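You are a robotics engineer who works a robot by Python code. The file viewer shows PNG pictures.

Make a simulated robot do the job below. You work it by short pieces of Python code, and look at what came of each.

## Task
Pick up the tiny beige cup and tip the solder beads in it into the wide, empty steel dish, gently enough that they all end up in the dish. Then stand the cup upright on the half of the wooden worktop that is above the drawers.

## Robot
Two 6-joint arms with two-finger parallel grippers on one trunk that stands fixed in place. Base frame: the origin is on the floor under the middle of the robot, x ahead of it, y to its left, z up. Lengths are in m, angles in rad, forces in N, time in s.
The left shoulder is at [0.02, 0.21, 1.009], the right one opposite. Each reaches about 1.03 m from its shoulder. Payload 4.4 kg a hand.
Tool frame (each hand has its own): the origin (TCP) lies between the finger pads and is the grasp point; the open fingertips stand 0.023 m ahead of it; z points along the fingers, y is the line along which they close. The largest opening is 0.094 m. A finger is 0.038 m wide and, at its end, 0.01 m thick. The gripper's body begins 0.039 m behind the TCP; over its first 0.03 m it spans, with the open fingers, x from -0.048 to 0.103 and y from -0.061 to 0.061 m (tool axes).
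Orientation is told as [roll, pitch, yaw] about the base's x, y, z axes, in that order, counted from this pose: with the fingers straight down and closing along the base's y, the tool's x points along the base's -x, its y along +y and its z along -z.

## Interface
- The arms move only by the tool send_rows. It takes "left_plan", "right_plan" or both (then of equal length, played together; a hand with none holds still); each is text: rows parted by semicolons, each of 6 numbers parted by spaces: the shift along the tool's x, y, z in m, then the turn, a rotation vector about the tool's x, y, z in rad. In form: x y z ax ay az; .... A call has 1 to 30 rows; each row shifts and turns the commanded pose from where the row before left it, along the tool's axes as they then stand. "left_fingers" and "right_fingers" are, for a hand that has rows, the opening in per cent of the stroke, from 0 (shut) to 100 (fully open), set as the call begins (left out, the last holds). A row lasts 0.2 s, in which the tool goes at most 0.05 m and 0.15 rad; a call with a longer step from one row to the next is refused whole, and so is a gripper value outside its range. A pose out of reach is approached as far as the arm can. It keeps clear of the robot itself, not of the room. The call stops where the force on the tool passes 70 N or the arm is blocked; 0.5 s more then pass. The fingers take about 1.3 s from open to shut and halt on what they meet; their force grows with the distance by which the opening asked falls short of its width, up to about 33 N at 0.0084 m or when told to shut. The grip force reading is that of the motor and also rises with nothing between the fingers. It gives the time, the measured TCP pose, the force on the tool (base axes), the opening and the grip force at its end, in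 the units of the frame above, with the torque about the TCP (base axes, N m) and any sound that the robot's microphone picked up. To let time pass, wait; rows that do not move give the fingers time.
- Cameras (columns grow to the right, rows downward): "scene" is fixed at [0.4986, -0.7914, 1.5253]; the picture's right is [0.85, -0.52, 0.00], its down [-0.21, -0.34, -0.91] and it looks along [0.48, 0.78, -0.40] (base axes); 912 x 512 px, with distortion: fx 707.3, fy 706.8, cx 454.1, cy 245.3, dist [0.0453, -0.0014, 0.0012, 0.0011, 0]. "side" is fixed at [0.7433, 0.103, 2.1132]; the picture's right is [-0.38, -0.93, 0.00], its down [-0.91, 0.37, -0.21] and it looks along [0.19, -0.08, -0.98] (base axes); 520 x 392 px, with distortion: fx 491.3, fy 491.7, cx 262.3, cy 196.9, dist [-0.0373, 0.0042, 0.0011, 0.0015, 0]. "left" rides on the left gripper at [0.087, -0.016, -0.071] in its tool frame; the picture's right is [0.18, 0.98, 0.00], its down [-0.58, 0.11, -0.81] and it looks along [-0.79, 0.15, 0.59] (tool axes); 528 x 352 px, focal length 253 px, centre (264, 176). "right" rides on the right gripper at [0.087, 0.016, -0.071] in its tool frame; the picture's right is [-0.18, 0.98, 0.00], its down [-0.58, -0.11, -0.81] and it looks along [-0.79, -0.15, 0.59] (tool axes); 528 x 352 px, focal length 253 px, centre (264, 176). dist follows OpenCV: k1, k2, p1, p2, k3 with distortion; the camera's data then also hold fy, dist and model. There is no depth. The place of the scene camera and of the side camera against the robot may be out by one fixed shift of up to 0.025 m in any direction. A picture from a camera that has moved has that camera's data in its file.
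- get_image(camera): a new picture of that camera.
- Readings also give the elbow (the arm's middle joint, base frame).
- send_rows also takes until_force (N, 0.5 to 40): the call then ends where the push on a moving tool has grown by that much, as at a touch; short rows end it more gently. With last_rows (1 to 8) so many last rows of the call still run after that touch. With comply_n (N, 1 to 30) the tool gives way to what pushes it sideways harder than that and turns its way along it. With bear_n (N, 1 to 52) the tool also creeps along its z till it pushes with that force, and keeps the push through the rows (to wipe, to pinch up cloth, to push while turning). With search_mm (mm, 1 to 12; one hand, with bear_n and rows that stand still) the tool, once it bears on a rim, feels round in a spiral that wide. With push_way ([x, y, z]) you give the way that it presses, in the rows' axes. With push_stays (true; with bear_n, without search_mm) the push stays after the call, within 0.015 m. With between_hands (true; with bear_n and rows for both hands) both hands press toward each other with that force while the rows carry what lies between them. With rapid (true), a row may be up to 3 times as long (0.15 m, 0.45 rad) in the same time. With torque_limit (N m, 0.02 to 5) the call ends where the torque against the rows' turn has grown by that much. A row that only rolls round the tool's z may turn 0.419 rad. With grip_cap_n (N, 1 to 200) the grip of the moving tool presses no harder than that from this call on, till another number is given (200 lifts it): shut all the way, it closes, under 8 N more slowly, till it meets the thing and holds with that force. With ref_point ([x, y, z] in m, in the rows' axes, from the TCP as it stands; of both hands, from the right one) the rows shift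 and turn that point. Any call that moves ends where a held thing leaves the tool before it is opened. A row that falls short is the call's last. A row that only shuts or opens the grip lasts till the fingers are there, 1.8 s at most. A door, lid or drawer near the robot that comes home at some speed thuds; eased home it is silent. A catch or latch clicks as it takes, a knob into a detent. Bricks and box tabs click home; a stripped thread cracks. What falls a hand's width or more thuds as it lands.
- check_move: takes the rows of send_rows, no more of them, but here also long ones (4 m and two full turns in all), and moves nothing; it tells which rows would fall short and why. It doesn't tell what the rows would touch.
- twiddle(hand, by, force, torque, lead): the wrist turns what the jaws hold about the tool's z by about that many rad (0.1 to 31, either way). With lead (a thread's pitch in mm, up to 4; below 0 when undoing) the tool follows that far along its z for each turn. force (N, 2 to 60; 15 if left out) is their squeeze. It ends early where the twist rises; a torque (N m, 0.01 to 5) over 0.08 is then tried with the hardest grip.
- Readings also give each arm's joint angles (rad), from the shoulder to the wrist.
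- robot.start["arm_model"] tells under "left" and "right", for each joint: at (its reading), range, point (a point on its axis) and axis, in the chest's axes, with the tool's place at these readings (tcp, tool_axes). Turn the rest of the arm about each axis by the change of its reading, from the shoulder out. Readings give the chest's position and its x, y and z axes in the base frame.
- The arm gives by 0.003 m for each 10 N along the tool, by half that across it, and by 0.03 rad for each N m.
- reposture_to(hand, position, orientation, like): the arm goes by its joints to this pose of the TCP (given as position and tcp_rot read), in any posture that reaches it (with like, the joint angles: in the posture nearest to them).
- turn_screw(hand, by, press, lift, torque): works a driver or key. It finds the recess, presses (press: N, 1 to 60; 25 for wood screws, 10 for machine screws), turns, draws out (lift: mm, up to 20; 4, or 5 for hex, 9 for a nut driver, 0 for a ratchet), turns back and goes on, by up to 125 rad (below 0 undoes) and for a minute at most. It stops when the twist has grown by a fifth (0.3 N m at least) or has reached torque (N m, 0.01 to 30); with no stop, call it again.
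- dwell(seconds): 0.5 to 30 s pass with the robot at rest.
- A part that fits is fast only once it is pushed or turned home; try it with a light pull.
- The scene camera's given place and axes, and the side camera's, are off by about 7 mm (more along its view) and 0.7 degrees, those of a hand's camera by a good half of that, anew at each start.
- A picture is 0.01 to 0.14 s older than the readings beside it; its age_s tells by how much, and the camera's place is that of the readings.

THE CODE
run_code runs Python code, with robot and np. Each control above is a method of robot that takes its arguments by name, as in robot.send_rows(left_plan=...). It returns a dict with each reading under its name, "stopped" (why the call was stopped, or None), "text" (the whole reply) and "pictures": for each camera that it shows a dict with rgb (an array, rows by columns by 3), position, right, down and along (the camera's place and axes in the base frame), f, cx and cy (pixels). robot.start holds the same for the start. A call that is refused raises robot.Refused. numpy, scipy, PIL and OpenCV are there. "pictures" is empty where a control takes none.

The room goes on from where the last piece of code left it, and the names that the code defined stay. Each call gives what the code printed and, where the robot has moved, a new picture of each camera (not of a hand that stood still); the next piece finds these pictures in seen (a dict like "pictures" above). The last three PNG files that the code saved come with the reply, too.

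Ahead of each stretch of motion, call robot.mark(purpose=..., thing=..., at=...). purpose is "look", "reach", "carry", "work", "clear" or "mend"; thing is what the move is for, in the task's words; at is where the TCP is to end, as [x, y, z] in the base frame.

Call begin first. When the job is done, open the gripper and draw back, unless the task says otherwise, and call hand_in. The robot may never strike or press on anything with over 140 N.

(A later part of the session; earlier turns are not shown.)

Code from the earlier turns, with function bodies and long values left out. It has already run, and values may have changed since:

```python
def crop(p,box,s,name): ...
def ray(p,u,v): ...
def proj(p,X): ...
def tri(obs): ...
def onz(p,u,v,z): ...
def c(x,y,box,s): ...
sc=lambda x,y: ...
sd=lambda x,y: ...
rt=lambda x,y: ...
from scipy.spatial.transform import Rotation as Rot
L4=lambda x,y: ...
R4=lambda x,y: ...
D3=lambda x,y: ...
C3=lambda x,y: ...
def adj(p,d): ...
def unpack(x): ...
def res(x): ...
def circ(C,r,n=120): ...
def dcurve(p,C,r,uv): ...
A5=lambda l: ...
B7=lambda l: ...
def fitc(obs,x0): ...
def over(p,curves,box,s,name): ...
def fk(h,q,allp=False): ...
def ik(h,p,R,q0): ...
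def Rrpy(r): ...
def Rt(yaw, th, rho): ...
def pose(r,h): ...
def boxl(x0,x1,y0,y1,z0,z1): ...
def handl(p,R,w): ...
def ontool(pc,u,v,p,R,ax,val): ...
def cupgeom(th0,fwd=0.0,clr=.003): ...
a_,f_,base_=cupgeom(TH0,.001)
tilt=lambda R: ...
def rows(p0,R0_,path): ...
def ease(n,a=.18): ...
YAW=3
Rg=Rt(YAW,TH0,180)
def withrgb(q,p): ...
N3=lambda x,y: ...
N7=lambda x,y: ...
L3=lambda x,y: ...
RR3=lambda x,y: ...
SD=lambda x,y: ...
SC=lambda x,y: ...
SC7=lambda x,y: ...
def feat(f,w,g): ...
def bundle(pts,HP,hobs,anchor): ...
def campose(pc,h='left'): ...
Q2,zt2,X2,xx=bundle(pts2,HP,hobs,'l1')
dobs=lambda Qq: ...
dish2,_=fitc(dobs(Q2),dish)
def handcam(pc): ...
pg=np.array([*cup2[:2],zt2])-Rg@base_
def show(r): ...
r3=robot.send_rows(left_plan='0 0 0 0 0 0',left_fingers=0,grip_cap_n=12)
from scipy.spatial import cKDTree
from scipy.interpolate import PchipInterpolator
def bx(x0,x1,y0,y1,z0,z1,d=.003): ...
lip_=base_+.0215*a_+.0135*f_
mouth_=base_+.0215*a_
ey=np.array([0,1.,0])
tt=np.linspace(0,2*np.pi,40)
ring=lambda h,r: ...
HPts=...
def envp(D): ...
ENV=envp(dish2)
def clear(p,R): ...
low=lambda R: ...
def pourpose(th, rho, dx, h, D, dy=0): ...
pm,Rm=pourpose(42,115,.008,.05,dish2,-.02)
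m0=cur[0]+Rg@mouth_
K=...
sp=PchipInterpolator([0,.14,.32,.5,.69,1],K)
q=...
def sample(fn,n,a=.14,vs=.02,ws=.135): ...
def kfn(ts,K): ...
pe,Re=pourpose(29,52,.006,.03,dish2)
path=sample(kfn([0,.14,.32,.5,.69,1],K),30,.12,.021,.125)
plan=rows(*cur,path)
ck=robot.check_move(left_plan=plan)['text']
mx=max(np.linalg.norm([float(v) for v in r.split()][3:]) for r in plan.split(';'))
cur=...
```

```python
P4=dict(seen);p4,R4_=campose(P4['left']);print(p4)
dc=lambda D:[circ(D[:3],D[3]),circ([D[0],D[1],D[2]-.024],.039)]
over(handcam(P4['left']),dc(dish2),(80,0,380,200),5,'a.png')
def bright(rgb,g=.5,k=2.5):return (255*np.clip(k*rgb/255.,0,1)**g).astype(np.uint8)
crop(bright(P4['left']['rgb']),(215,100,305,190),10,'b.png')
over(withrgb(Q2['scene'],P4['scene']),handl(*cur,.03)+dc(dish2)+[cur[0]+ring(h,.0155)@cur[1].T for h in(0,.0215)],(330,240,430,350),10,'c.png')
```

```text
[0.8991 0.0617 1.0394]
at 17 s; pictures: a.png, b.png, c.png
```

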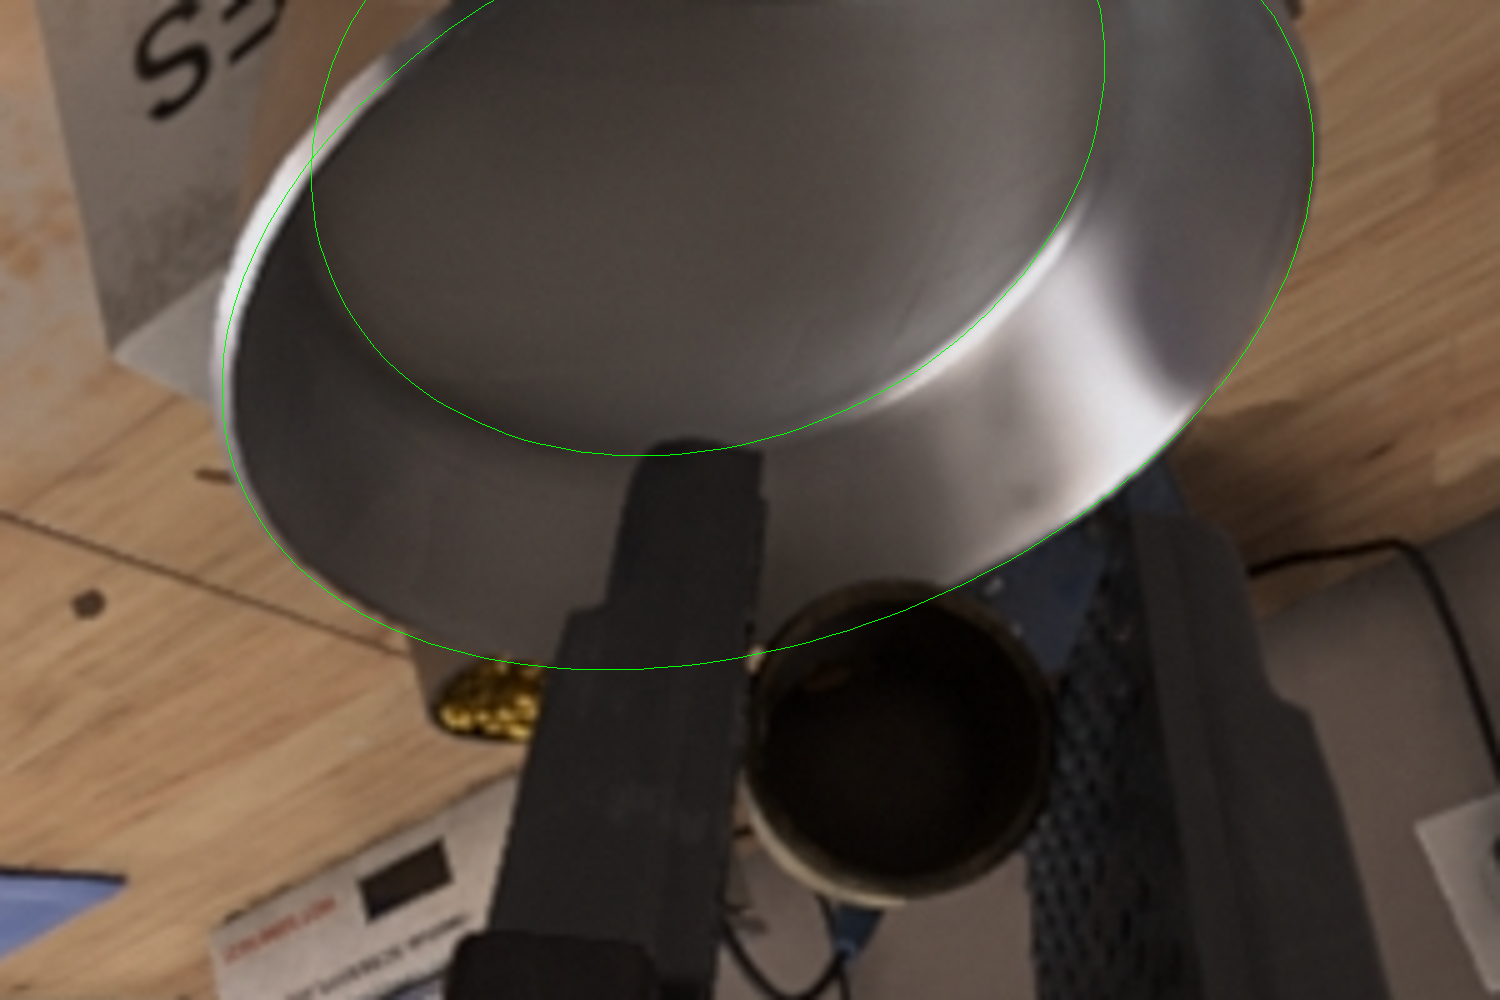

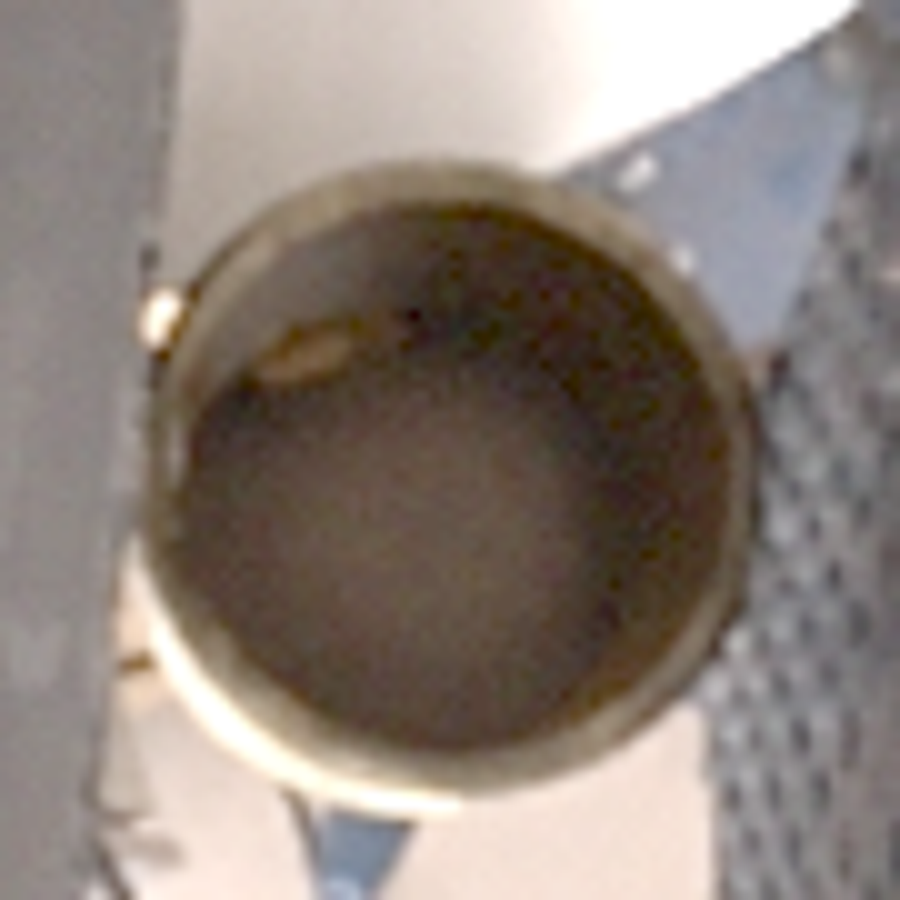

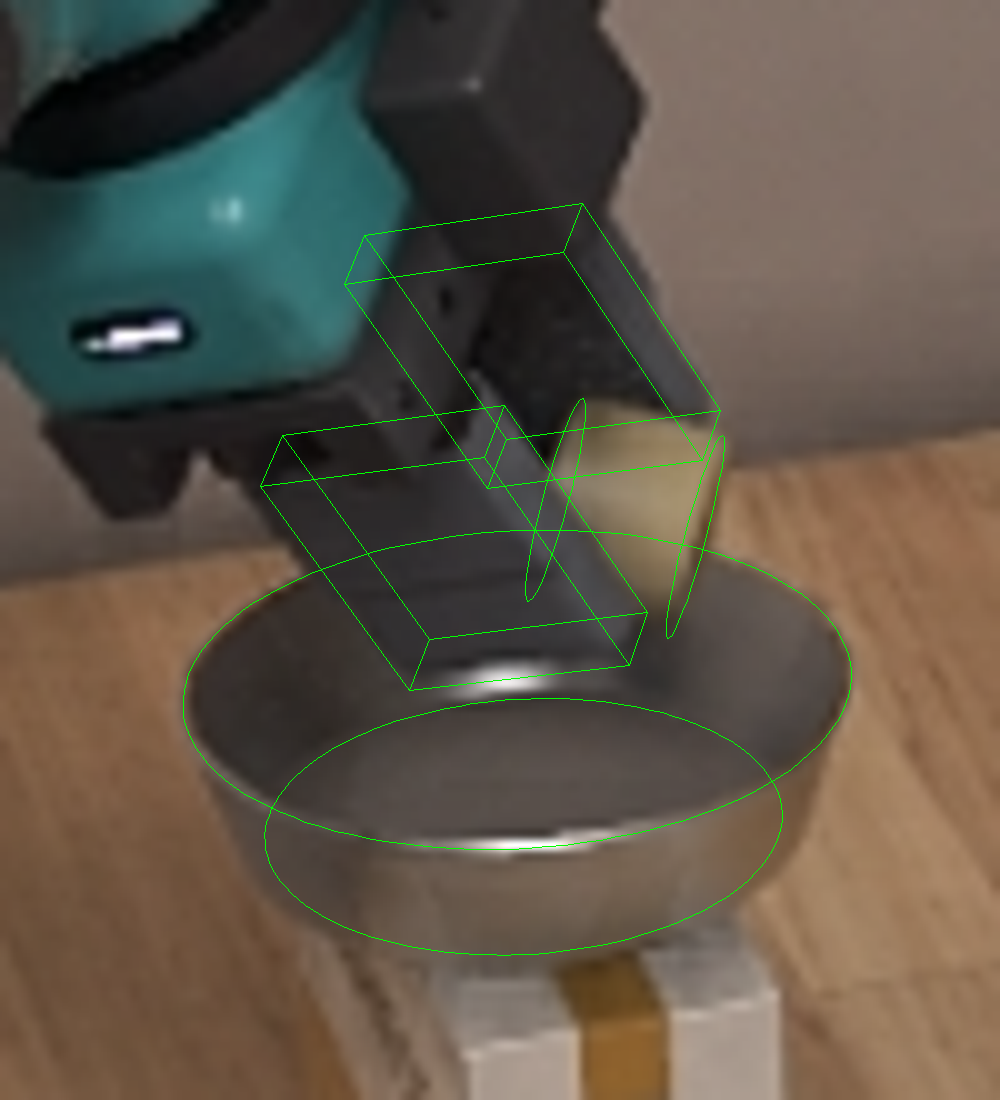

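```python
sp=PchipInterpolator([0,1,6,10,13,22,24],np.array([(29,52,.006,.03),(28.8,49,.006,.0287),(27,22,.006,.016),(28.5,5,.006,.009),(32,0,.007,.008),(44.5,0,.008,.008),(46,0,.008,.008)]))
path=[pourpose(*sp(i),dish2,-.0005) for i in range(1,25)];path+=[path[-1]]*3
print([(round(tilt(w[1])),min(v[0] for v in clear(*w).values())) for w in path])
plan=rows(*cur,path)
ck=robot.check_move(left_plan=plan)['text'];print(ck)
if 'every row is in reach' in ck:
    robot.mark(purpose='work',thing='solder beads in the tiny beige cup',at=path[-1][0].round(4).tolist())
    r5=robot.send_rows(left_plan=plan);show(r5);cur=path[-1];print(cur[0])
```

```text
[(79, 23), (80, 22), (81, 20), (82, 18), (83, 17), (83, 16), (84, 14), (85, 12), (86, 10), (86, 9), (87, 9), (89, 8), (90, 8), (91, 8), (93, 8), (94, 8), (96, 8), (97, 8), (99, 8), (100, 8), (101, 8), (102, 8), (103, 8), (104, 8), (104, 8), (104, 8), (104, 8)]
rows 27 max step 0.0035 0.1048
every row is in reach
{'stopped': None, 't': 22.1, 'left_position': [0.8964, 0.0631, 1.0111], 'left_tcp_rot': [-0.001, -0.798, 0.051], 'left_contact_force': [0.2, 0.7, -0.2], 'left_torque': [-0.04, 0.0, -0.03], 'left_width': 0.0295, 'left_grip_force': 10.0, 'left_joint angles': [-0.264, 1.002, 0.0, 1.26, -1.353, 0.48, 1.3]}
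["left joints allow a turn about the tool's z of: [4.189, -1.571]"]
[0.8963 0.0623 1.0102]
at 22 s; pictures: scene, left, side
```

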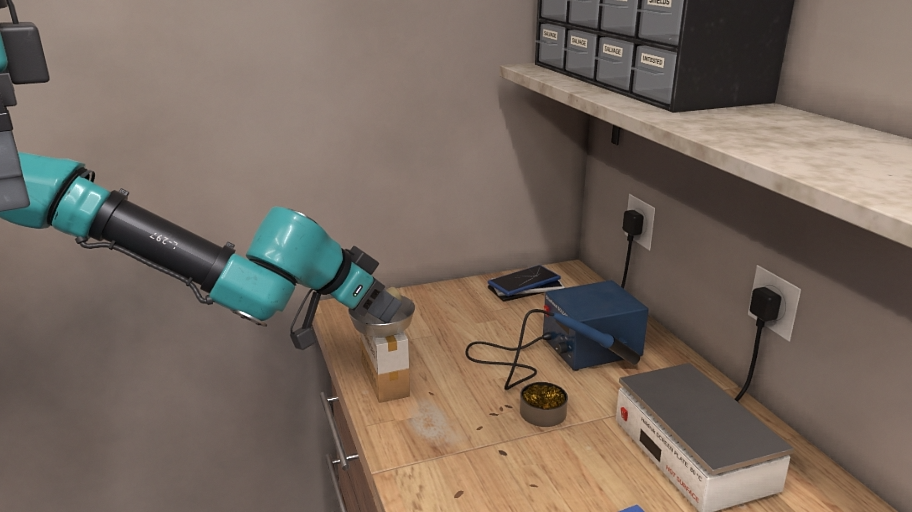

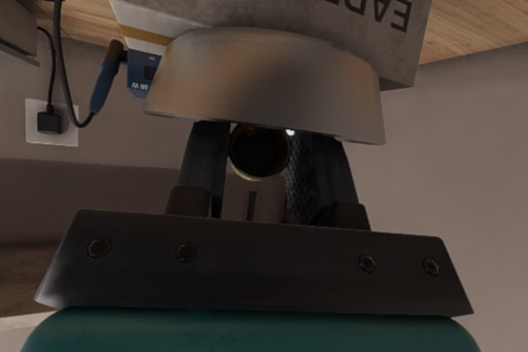

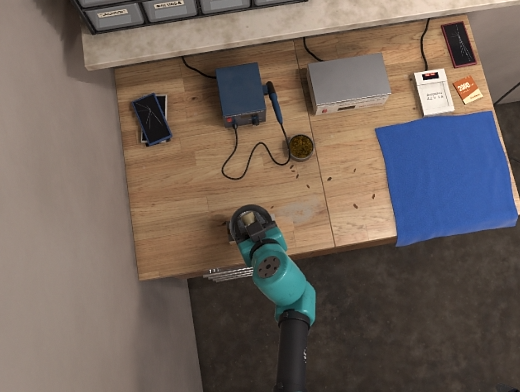

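```python
P5=dict(seen)
def avg(cam,n=5):
    l=[robot.get_image(camera=cam)['pictures'][cam] for _ in range(n)]
    return np.mean([w['rgb'].astype(float) for w in l],0)
al=avg('left',6)
im=np.hstack([bright(P4['left']['rgb'],.7,5)[105:190,218:302],bright(al,.7,5)[105:190,218:302]])
crop(im,(0,0,168,85),9,'a.png')
crop(bright(P5['side']['rgb'],.8,1.5),(220,195,290,260),14,'b.png')
crop(bright(P5['scene']['rgb'],.8,1.3),(335,275,425,345),12,'c.png')
```

```text
at 22 s; pictures: a.png, b.png, c.png
```

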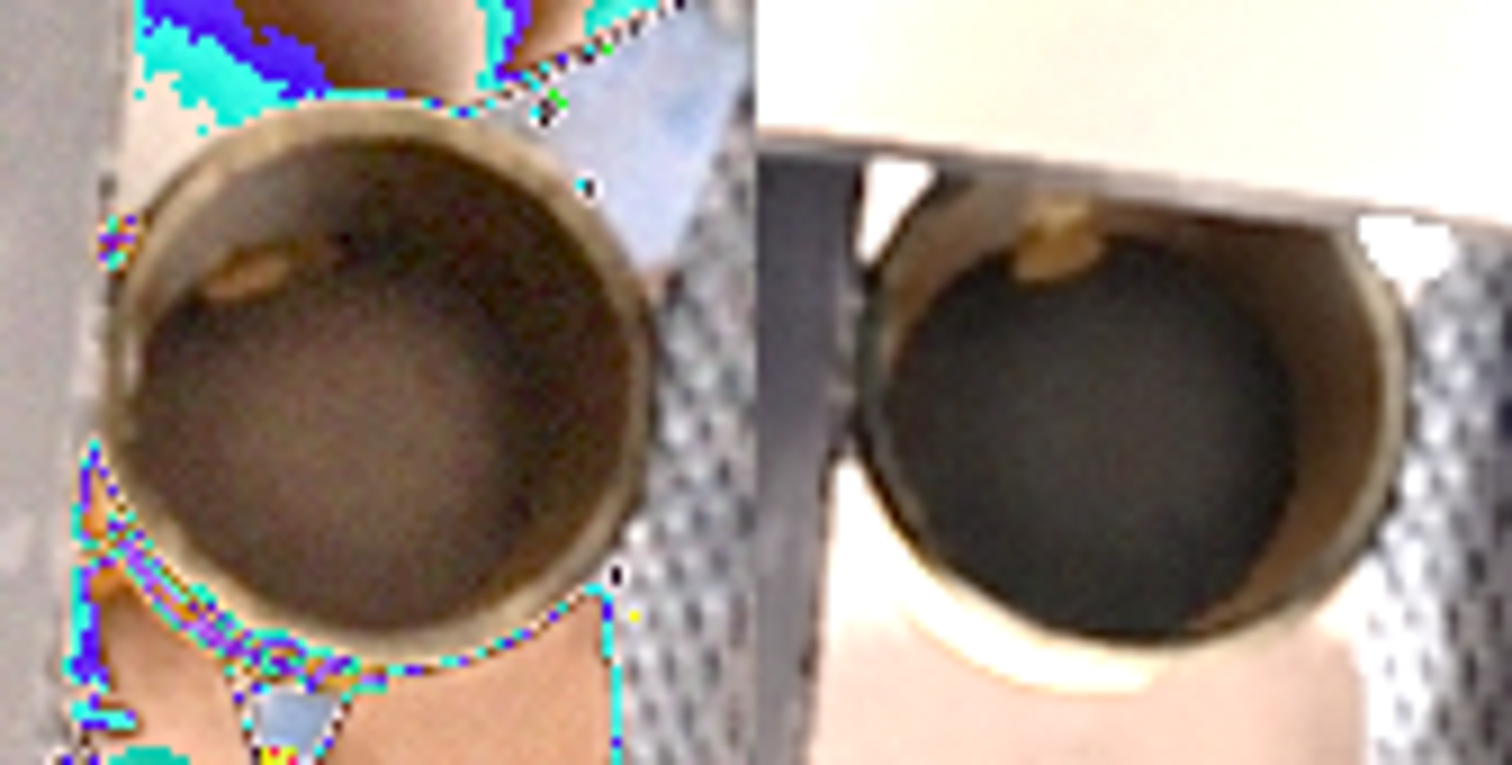

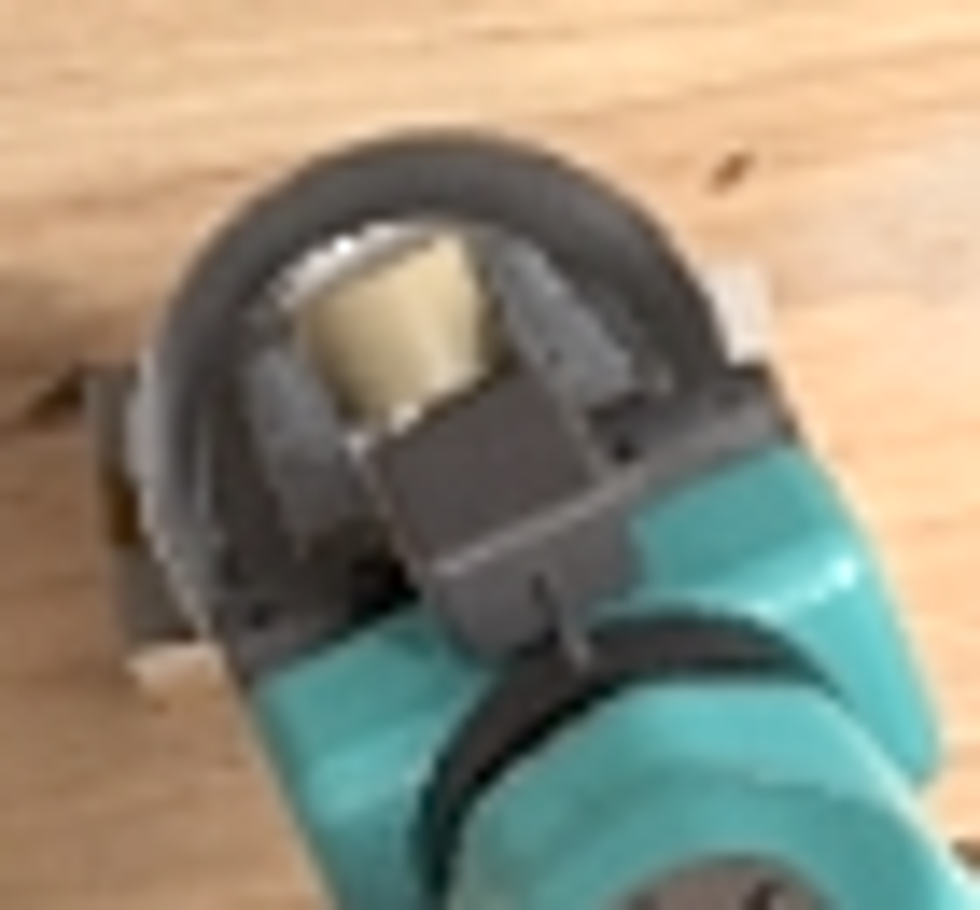

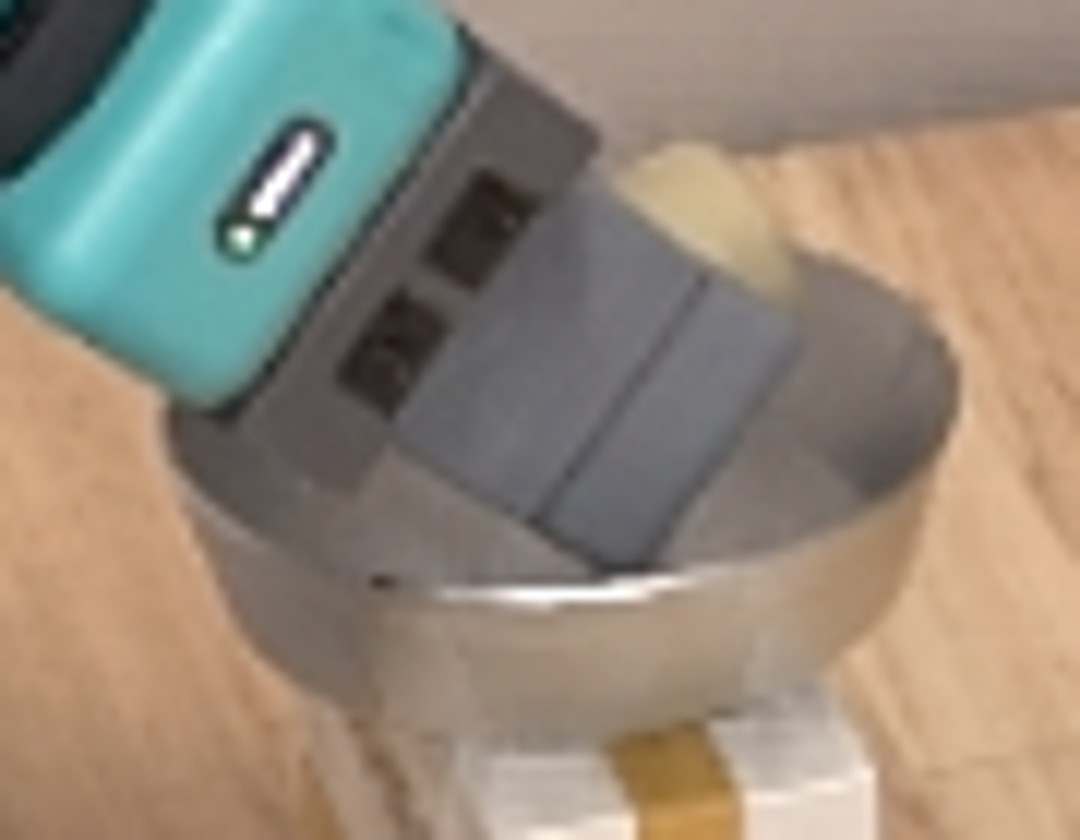

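```python
def bright(rgb,g=.5,k=2.5):return (255*np.clip(k*np.asarray(rgb,float)/255.,0,1)**g).astype(np.uint8)
al2=avg('left',6)
crop(np.hstack([bright(P5['left']['rgb'],.8,7)[112:162,228:292],bright(al2,.8,7)[112:162,228:292]]),(0,0,128,50),12,'a.png')
asn=avg('scene',3)
crop(bright(asn,.8,1.3),(345,300,420,340),18,'c.png')
q=r5['left_joint angles']
for k in[(52,0,.009,.009),(58,0,.01,.010),(62,0,.01,.011),(66,0,.01,.013),(72,0,.01,.016)]:
    p,R=pourpose(*k,dish2,-.0005);q,e=ik('left',p,R,q);print(k,round(tilt(R)),'lip over floor',round((p+R@lip_)[2]-dish2[2]+.024,4),clear(p,R),q.round(2),(p+HPts['cam']@R.T)[:,2].min())
```

```text
(52, 0, 0.009, 0.009) 110 lip over floor 0.0209 {'floor': (9, 'fing'), 'wall': (9, 'fing'), 'box': (11, 'fing')} [-0.23  0.99  0.    1.33 -1.74  0.44  1.65] 0.9527678043768694
(58, 0, 0.01, 0.01) 116 lip over floor 0.0229 {'floor': (10, 'fing'), 'wall': (7, 'fing'), 'box': (12, 'fing')} [-0.2   0.98  0.    1.37 -2.08  0.46  1.96] 0.9409647305770524
(62, 0, 0.01, 0.011) 120 lip over floor 0.0245 {'floor': (11, 'fing'), 'wall': (6, 'fing'), 'box': (13, 'fing')} [-0.18  0.98  0.    1.39 -2.27  0.49  2.12] 0.9336738642877198
(66, 0, 0.01, 0.013) 124 lip over floor 0.027 {'floor': (13, 'fing'), 'wall': (5, 'fing'), 'box': (15, 'fing')} [-0.17  0.98  0.    1.4  -2.42  0.53  2.25] 0.9276258820973289
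(72, 0, 0.01, 0.016) 130 lip over floor 0.0307 {'floor': (16, 'fing'), 'wall': (5, 'fing'), 'box': (18, 'fing')} [-0.15  0.99  0.    1.41 -2.6   0.61  2.41] 0.9190947153946579
at 22 s; pictures: a.png, c.png
```

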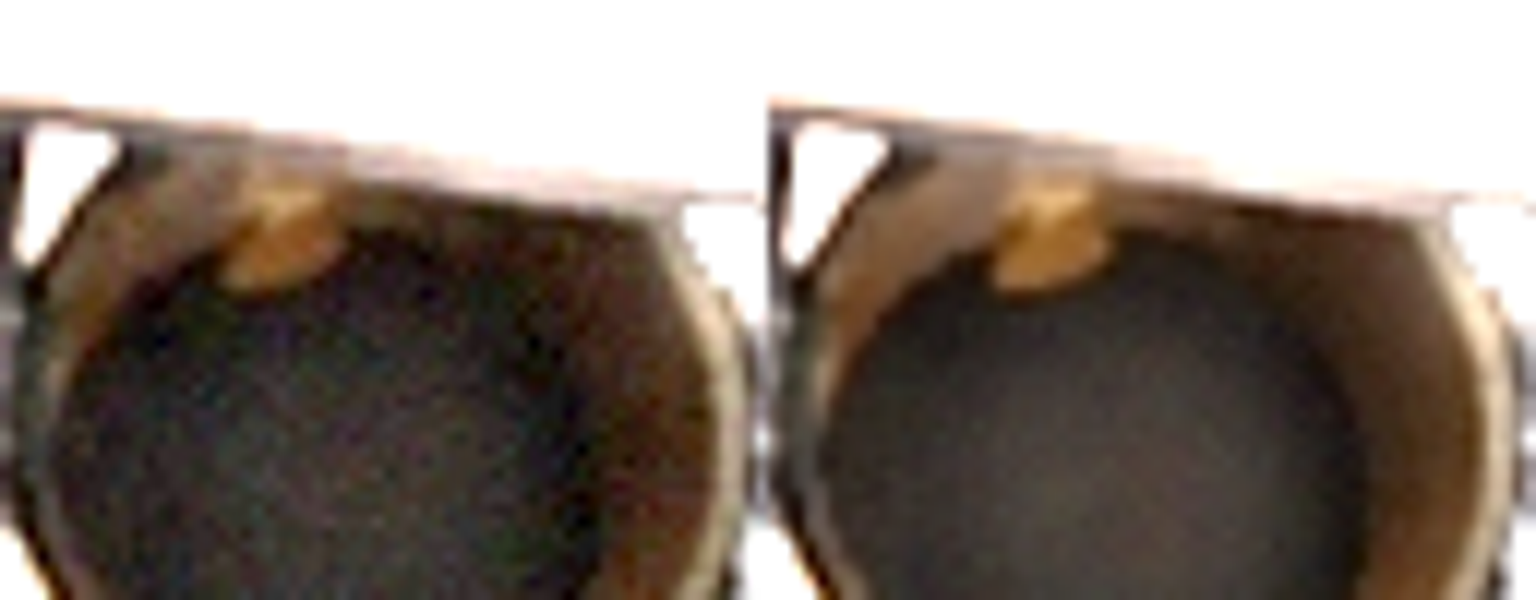

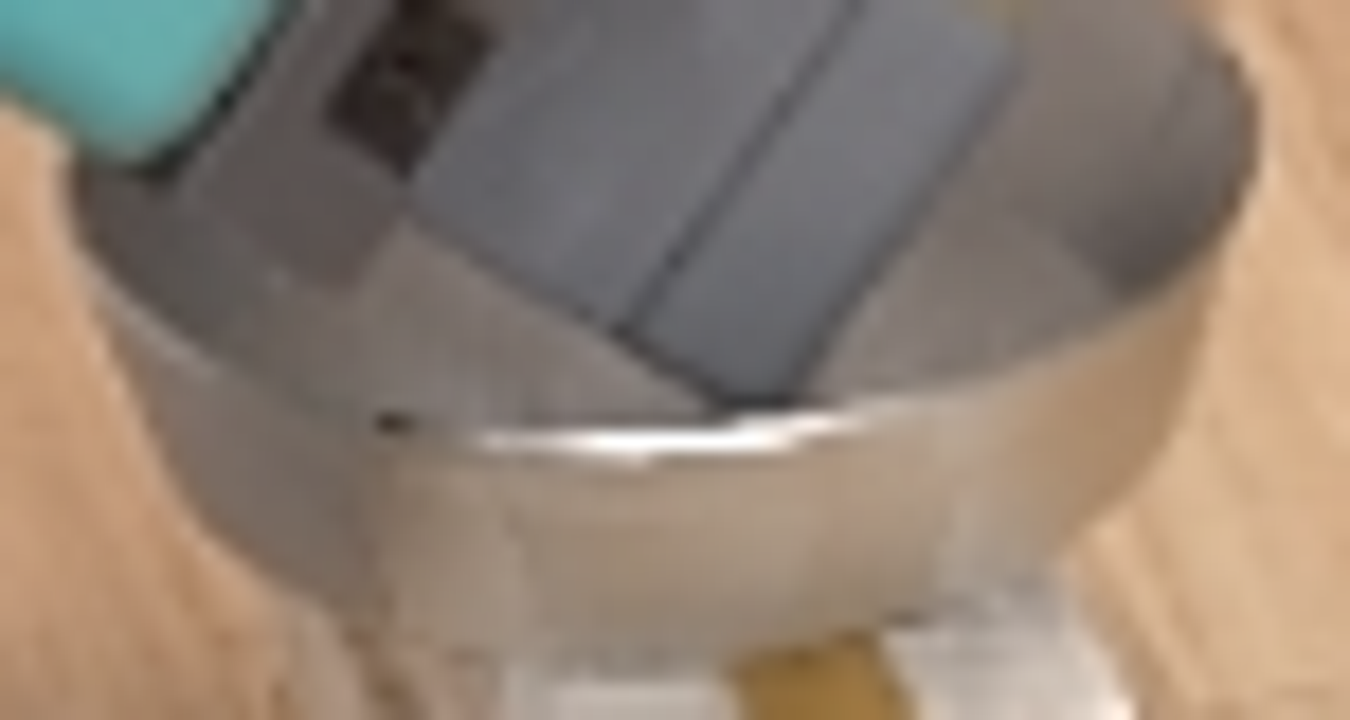

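```python
for th,hs in[(52,(.008,)),(58,(.008,.01)),(64,(.011,.013)),(70,(.014,.017))]:
  for h in hs:
    print(th,h,[(dx,clear(*pourpose(th,0,dx,h,dish2,-.0005))['wall']) for dx in(.006,.009,.012,.015,.018)])
```

```text
52 0.008 [(0.006, (7, 'fing')), (0.009, (8, 'fing')), (0.012, (9, 'fing')), (0.015, (11, 'fing')), (0.018, (11, 'cup'))]
58 0.008 [(0.006, (4, 'fing')), (0.009, (5, 'fing')), (0.012, (7, 'fing')), (0.015, (8, 'fing')), (0.018, (9, 'fing'))]
58 0.01 [(0.006, (6, 'fing')), (0.009, (7, 'fing')), (0.012, (8, 'fing')), (0.015, (9, 'fing')), (0.018, (11, 'fing'))]
64 0.011 [(0.006, (4, 'fing')), (0.009, (5, 'fing')), (0.012, (6, 'fing')), (0.015, (7, 'body')), (0.018, (7, 'body'))]
64 0.013 [(0.006, (5, 'fing')), (0.009, (6, 'fing')), (0.012, (7, 'fing')), (0.015, (8, 'fing')), (0.018, (9, 'body'))]
70 0.014 [(0.006, (3, 'fing')), (0.009, (4, 'fing')), (0.012, (5, 'fing')), (0.015, (4, 'body')), (0.018, (4, 'body'))]
70 0.017 [(0.006, (5, 'fing')), (0.009, (6, 'fing')), (0.012, (7, 'fing')), (0.015, (7, 'body')), (0.018, (7, 'body'))]
at 22 s; pictures: none, as the robot has not moved
```

```python
spk=PchipInterpolator([46,52,58,64,66],np.array([(.008,.008),(.012,.008),(.015,.009),(.015,.0125),(.015,.014)]))
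path=[pourpose(th,0,*spk(th),dish2,-.0005) for th in 46+20*ease(15,.15)];path+=[path[-1]]*2
print([(round(tilt(w[1])),min(v[0] for v in clear(*w).values())) for w in path])
plan=rows(*cur,path)
ck=robot.check_move(left_plan=plan)['text'];print(ck)
if 'every row is in reach' in ck:
    robot.mark(purpose='work',thing='solder beads in the tiny beige cup',at=path[-1][0].round(4).tolist())
    r6=robot.send_rows(left_plan=plan);show(r6);cur=path[-1];print(cur[0])
```

```text
[(104, 8), (105, 8), (107, 8), (109, 8), (110, 8), (112, 8), (113, 8), (115, 9), (116, 9), (118, 8), (119, 8), (121, 8), (123, 8), (124, 8), (124, 8), (124, 8), (124, 8)]
rows 17 max step 0.0009 0.0273
every row is in reach
{'stopped': None, 't': 25.6, 'left_position': [0.896, 0.0649, 1.0131], 'left_tcp_rot': [-0.002, -1.154, 0.051], 'left_contact_force': [-1.2, 0.2, 0.2], 'left_torque': [-0.03, -0.02, 0.02], 'left_width': 0.0295, 'left_grip_force': 10.1, 'left_joint angles': [-0.162, 0.984, 0.0, 1.386, -2.419, 0.518, 2.248]}
["left joints allow a turn about the tool's z of: [5.236, -0.698]"]
[0.8978 0.062  1.0132]
at 26 s; pictures: scene, left, side
```

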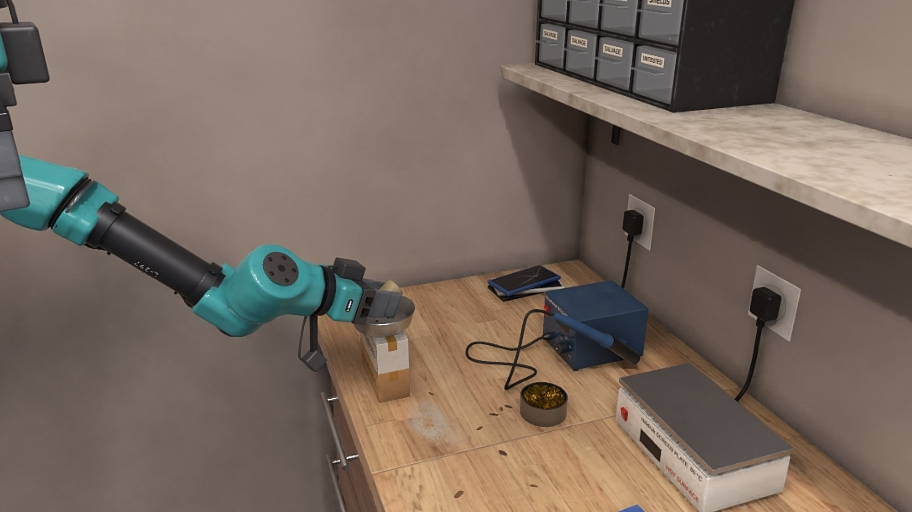

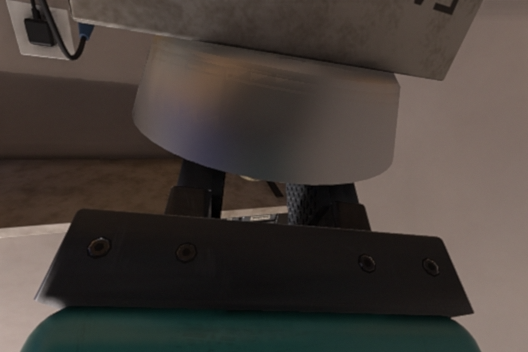

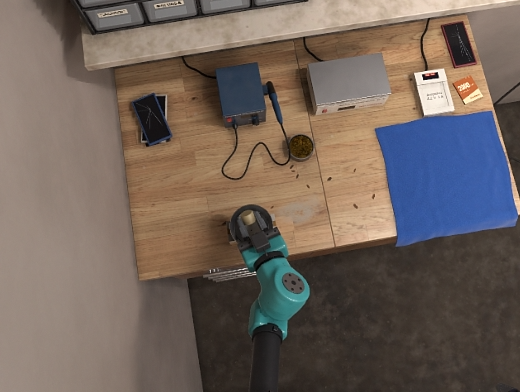

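```python
P6=dict(seen)
asn2=avg('scene',3)
crop(np.vstack([bright(asn,.8,1.3)[298:340,345:420],bright(asn2,.8,1.3)[298:340,345:420]]),(0,0,75,84),14,'c.png')
crop(bright(avg('side',3),.8,1.5),(220,195,290,260),14,'b.png')
```

```text
at 26 s; pictures: c.png, b.png
```

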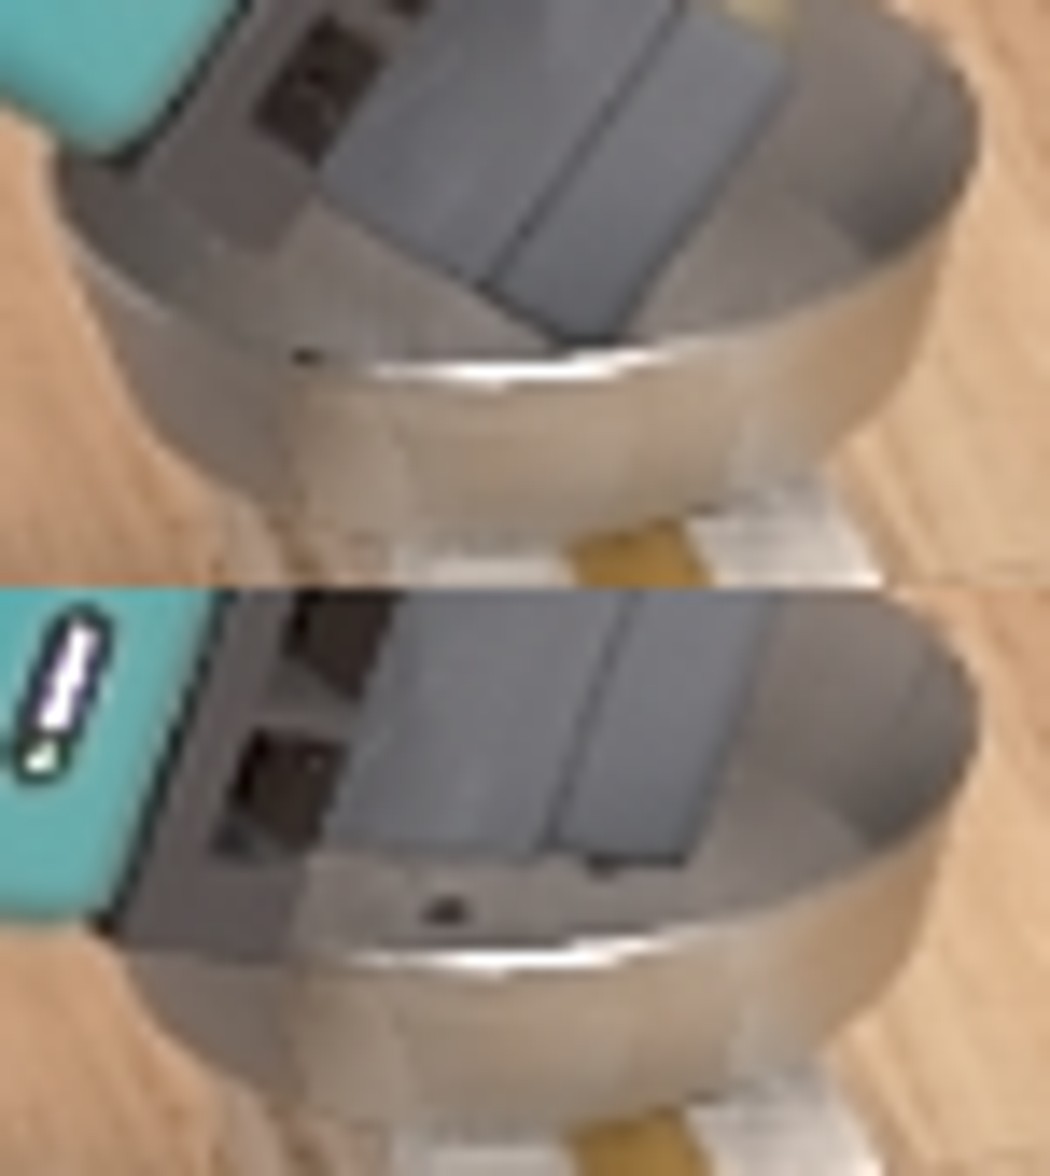

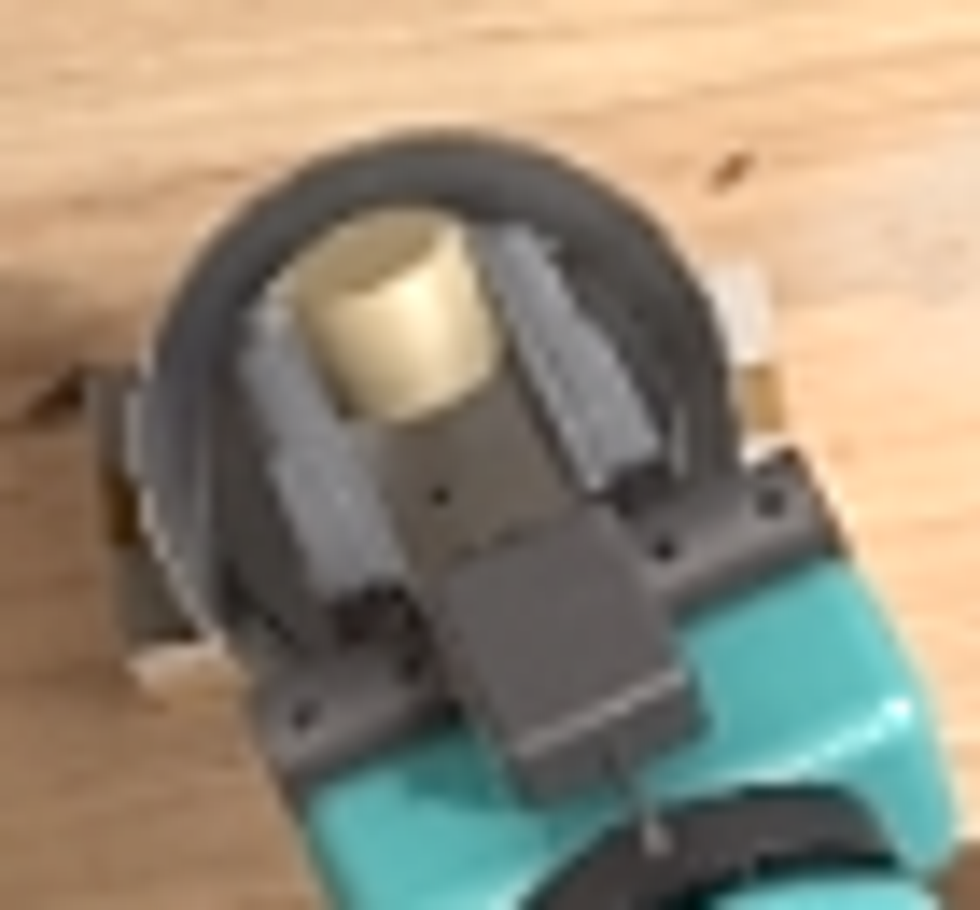

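```python
spk=PchipInterpolator([0,.3,.62,1],np.array([(66,0,.015,.014),(53,8,.012,.02),(46,42,.008,.034),(46,92,.004,.05)]))
path=sample(lambda s:pourpose(*spk(s),dish2,-.0005-.008*s*s),17,.2)
print([(round(tilt(w[1])),min(v[0] for v in clear(*w).values())) for w in path])
q=r6['left_joint angles']
for w in path[::2]:
    q,e=ik('left',*w,q);print(q.round(2),end='')
plan=rows(*cur,path)
ck=robot.check_move(left_plan=plan)['text'];print(ck)
if 'every row is in reach' in ck and min(min(v[0] for v in clear(*w).values()) for w in path)>=7:
    robot.mark(purpose='carry',thing='tiny beige cup',at=[0.862,-0.075,0.902])
    r7=robot.send_rows(left_plan=plan);show(r7);cur=path[-1];print(cur[0])
```

```text
length 13.294210695833037
[(123, 9), (120, 11), (115, 14), (110, 17), (106, 19), (103, 21), (100, 23), (97, 25), (94, 27), (90, 29), (87, 31), (83, 32), (78, 31), (73, 31), (70, 30), (68, 30), (67, 31)]
[-0.17  0.99  0.    1.38 -2.36  0.51  2.2 ][-0.21  0.98  0.    1.35 -1.99  0.45  1.81][-0.26  0.98  0.    1.28 -1.52  0.46  1.17][-0.29  0.99  0.    1.23 -1.3   0.5   0.73][-0.3   0.98  0.    1.21 -1.23  0.52  0.4 ][-0.3   0.98  0.    1.21 -1.22  0.53  0.14][-0.31  0.97  0.    1.21 -1.22  0.54 -0.13][-0.31  0.97  0.    1.22 -1.22  0.54 -0.35][-0.31  0.97  0.    1.22 -1.22  0.54 -0.43]rows 17 max step 0.0059 0.1311
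every row is in reach
{'stopped': None, 't': 29.4, 'left_position': [0.889, 0.0525, 1.0578], 'left_tcp_rot': [0.806, 0.027, -1.543], 'left_contact_force': [-0.5, -0.2, -0.6], 'left_torque': [-0.02, 0.01, 0.02], 'left_width': 0.0295, 'left_grip_force': 9.5, 'left_joint angles': [-0.311, 0.963, 0.0, 1.229, -1.237, 0.532, -0.41]}
["left joints allow a turn about the tool's z of: [2.618, -3.316]"]
[0.8901 0.0509 1.0577]
at 29 s; pictures: scene, left, side
```

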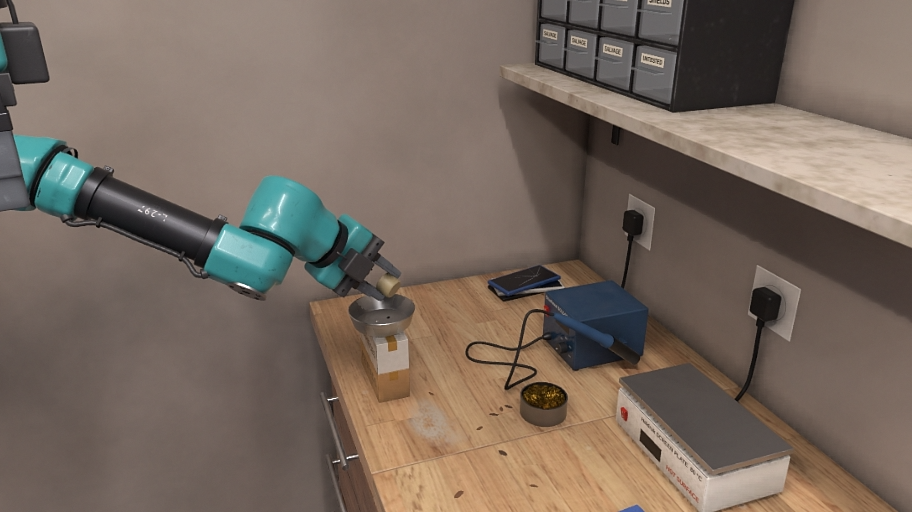

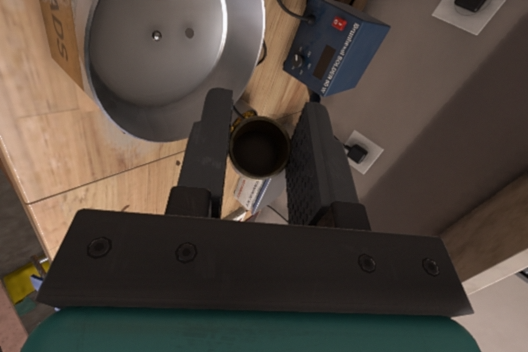

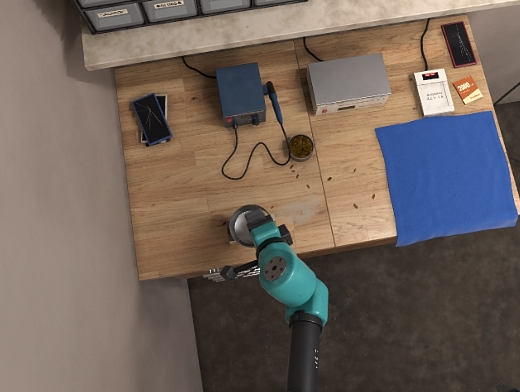

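```python
P7=dict(seen)
al3=avg('left',6)
crop(bright(al3,1,1.2),(75,0,275,150),7,'a.png')
crop(bright(al3,.7,5),(215,100,305,190),10,'b.png')
crop(bright(avg('scene',3),.8,1.3),(345,280,420,340),16,'c.png')
```

```text
at 29 s; pictures: a.png, b.png, c.png
```

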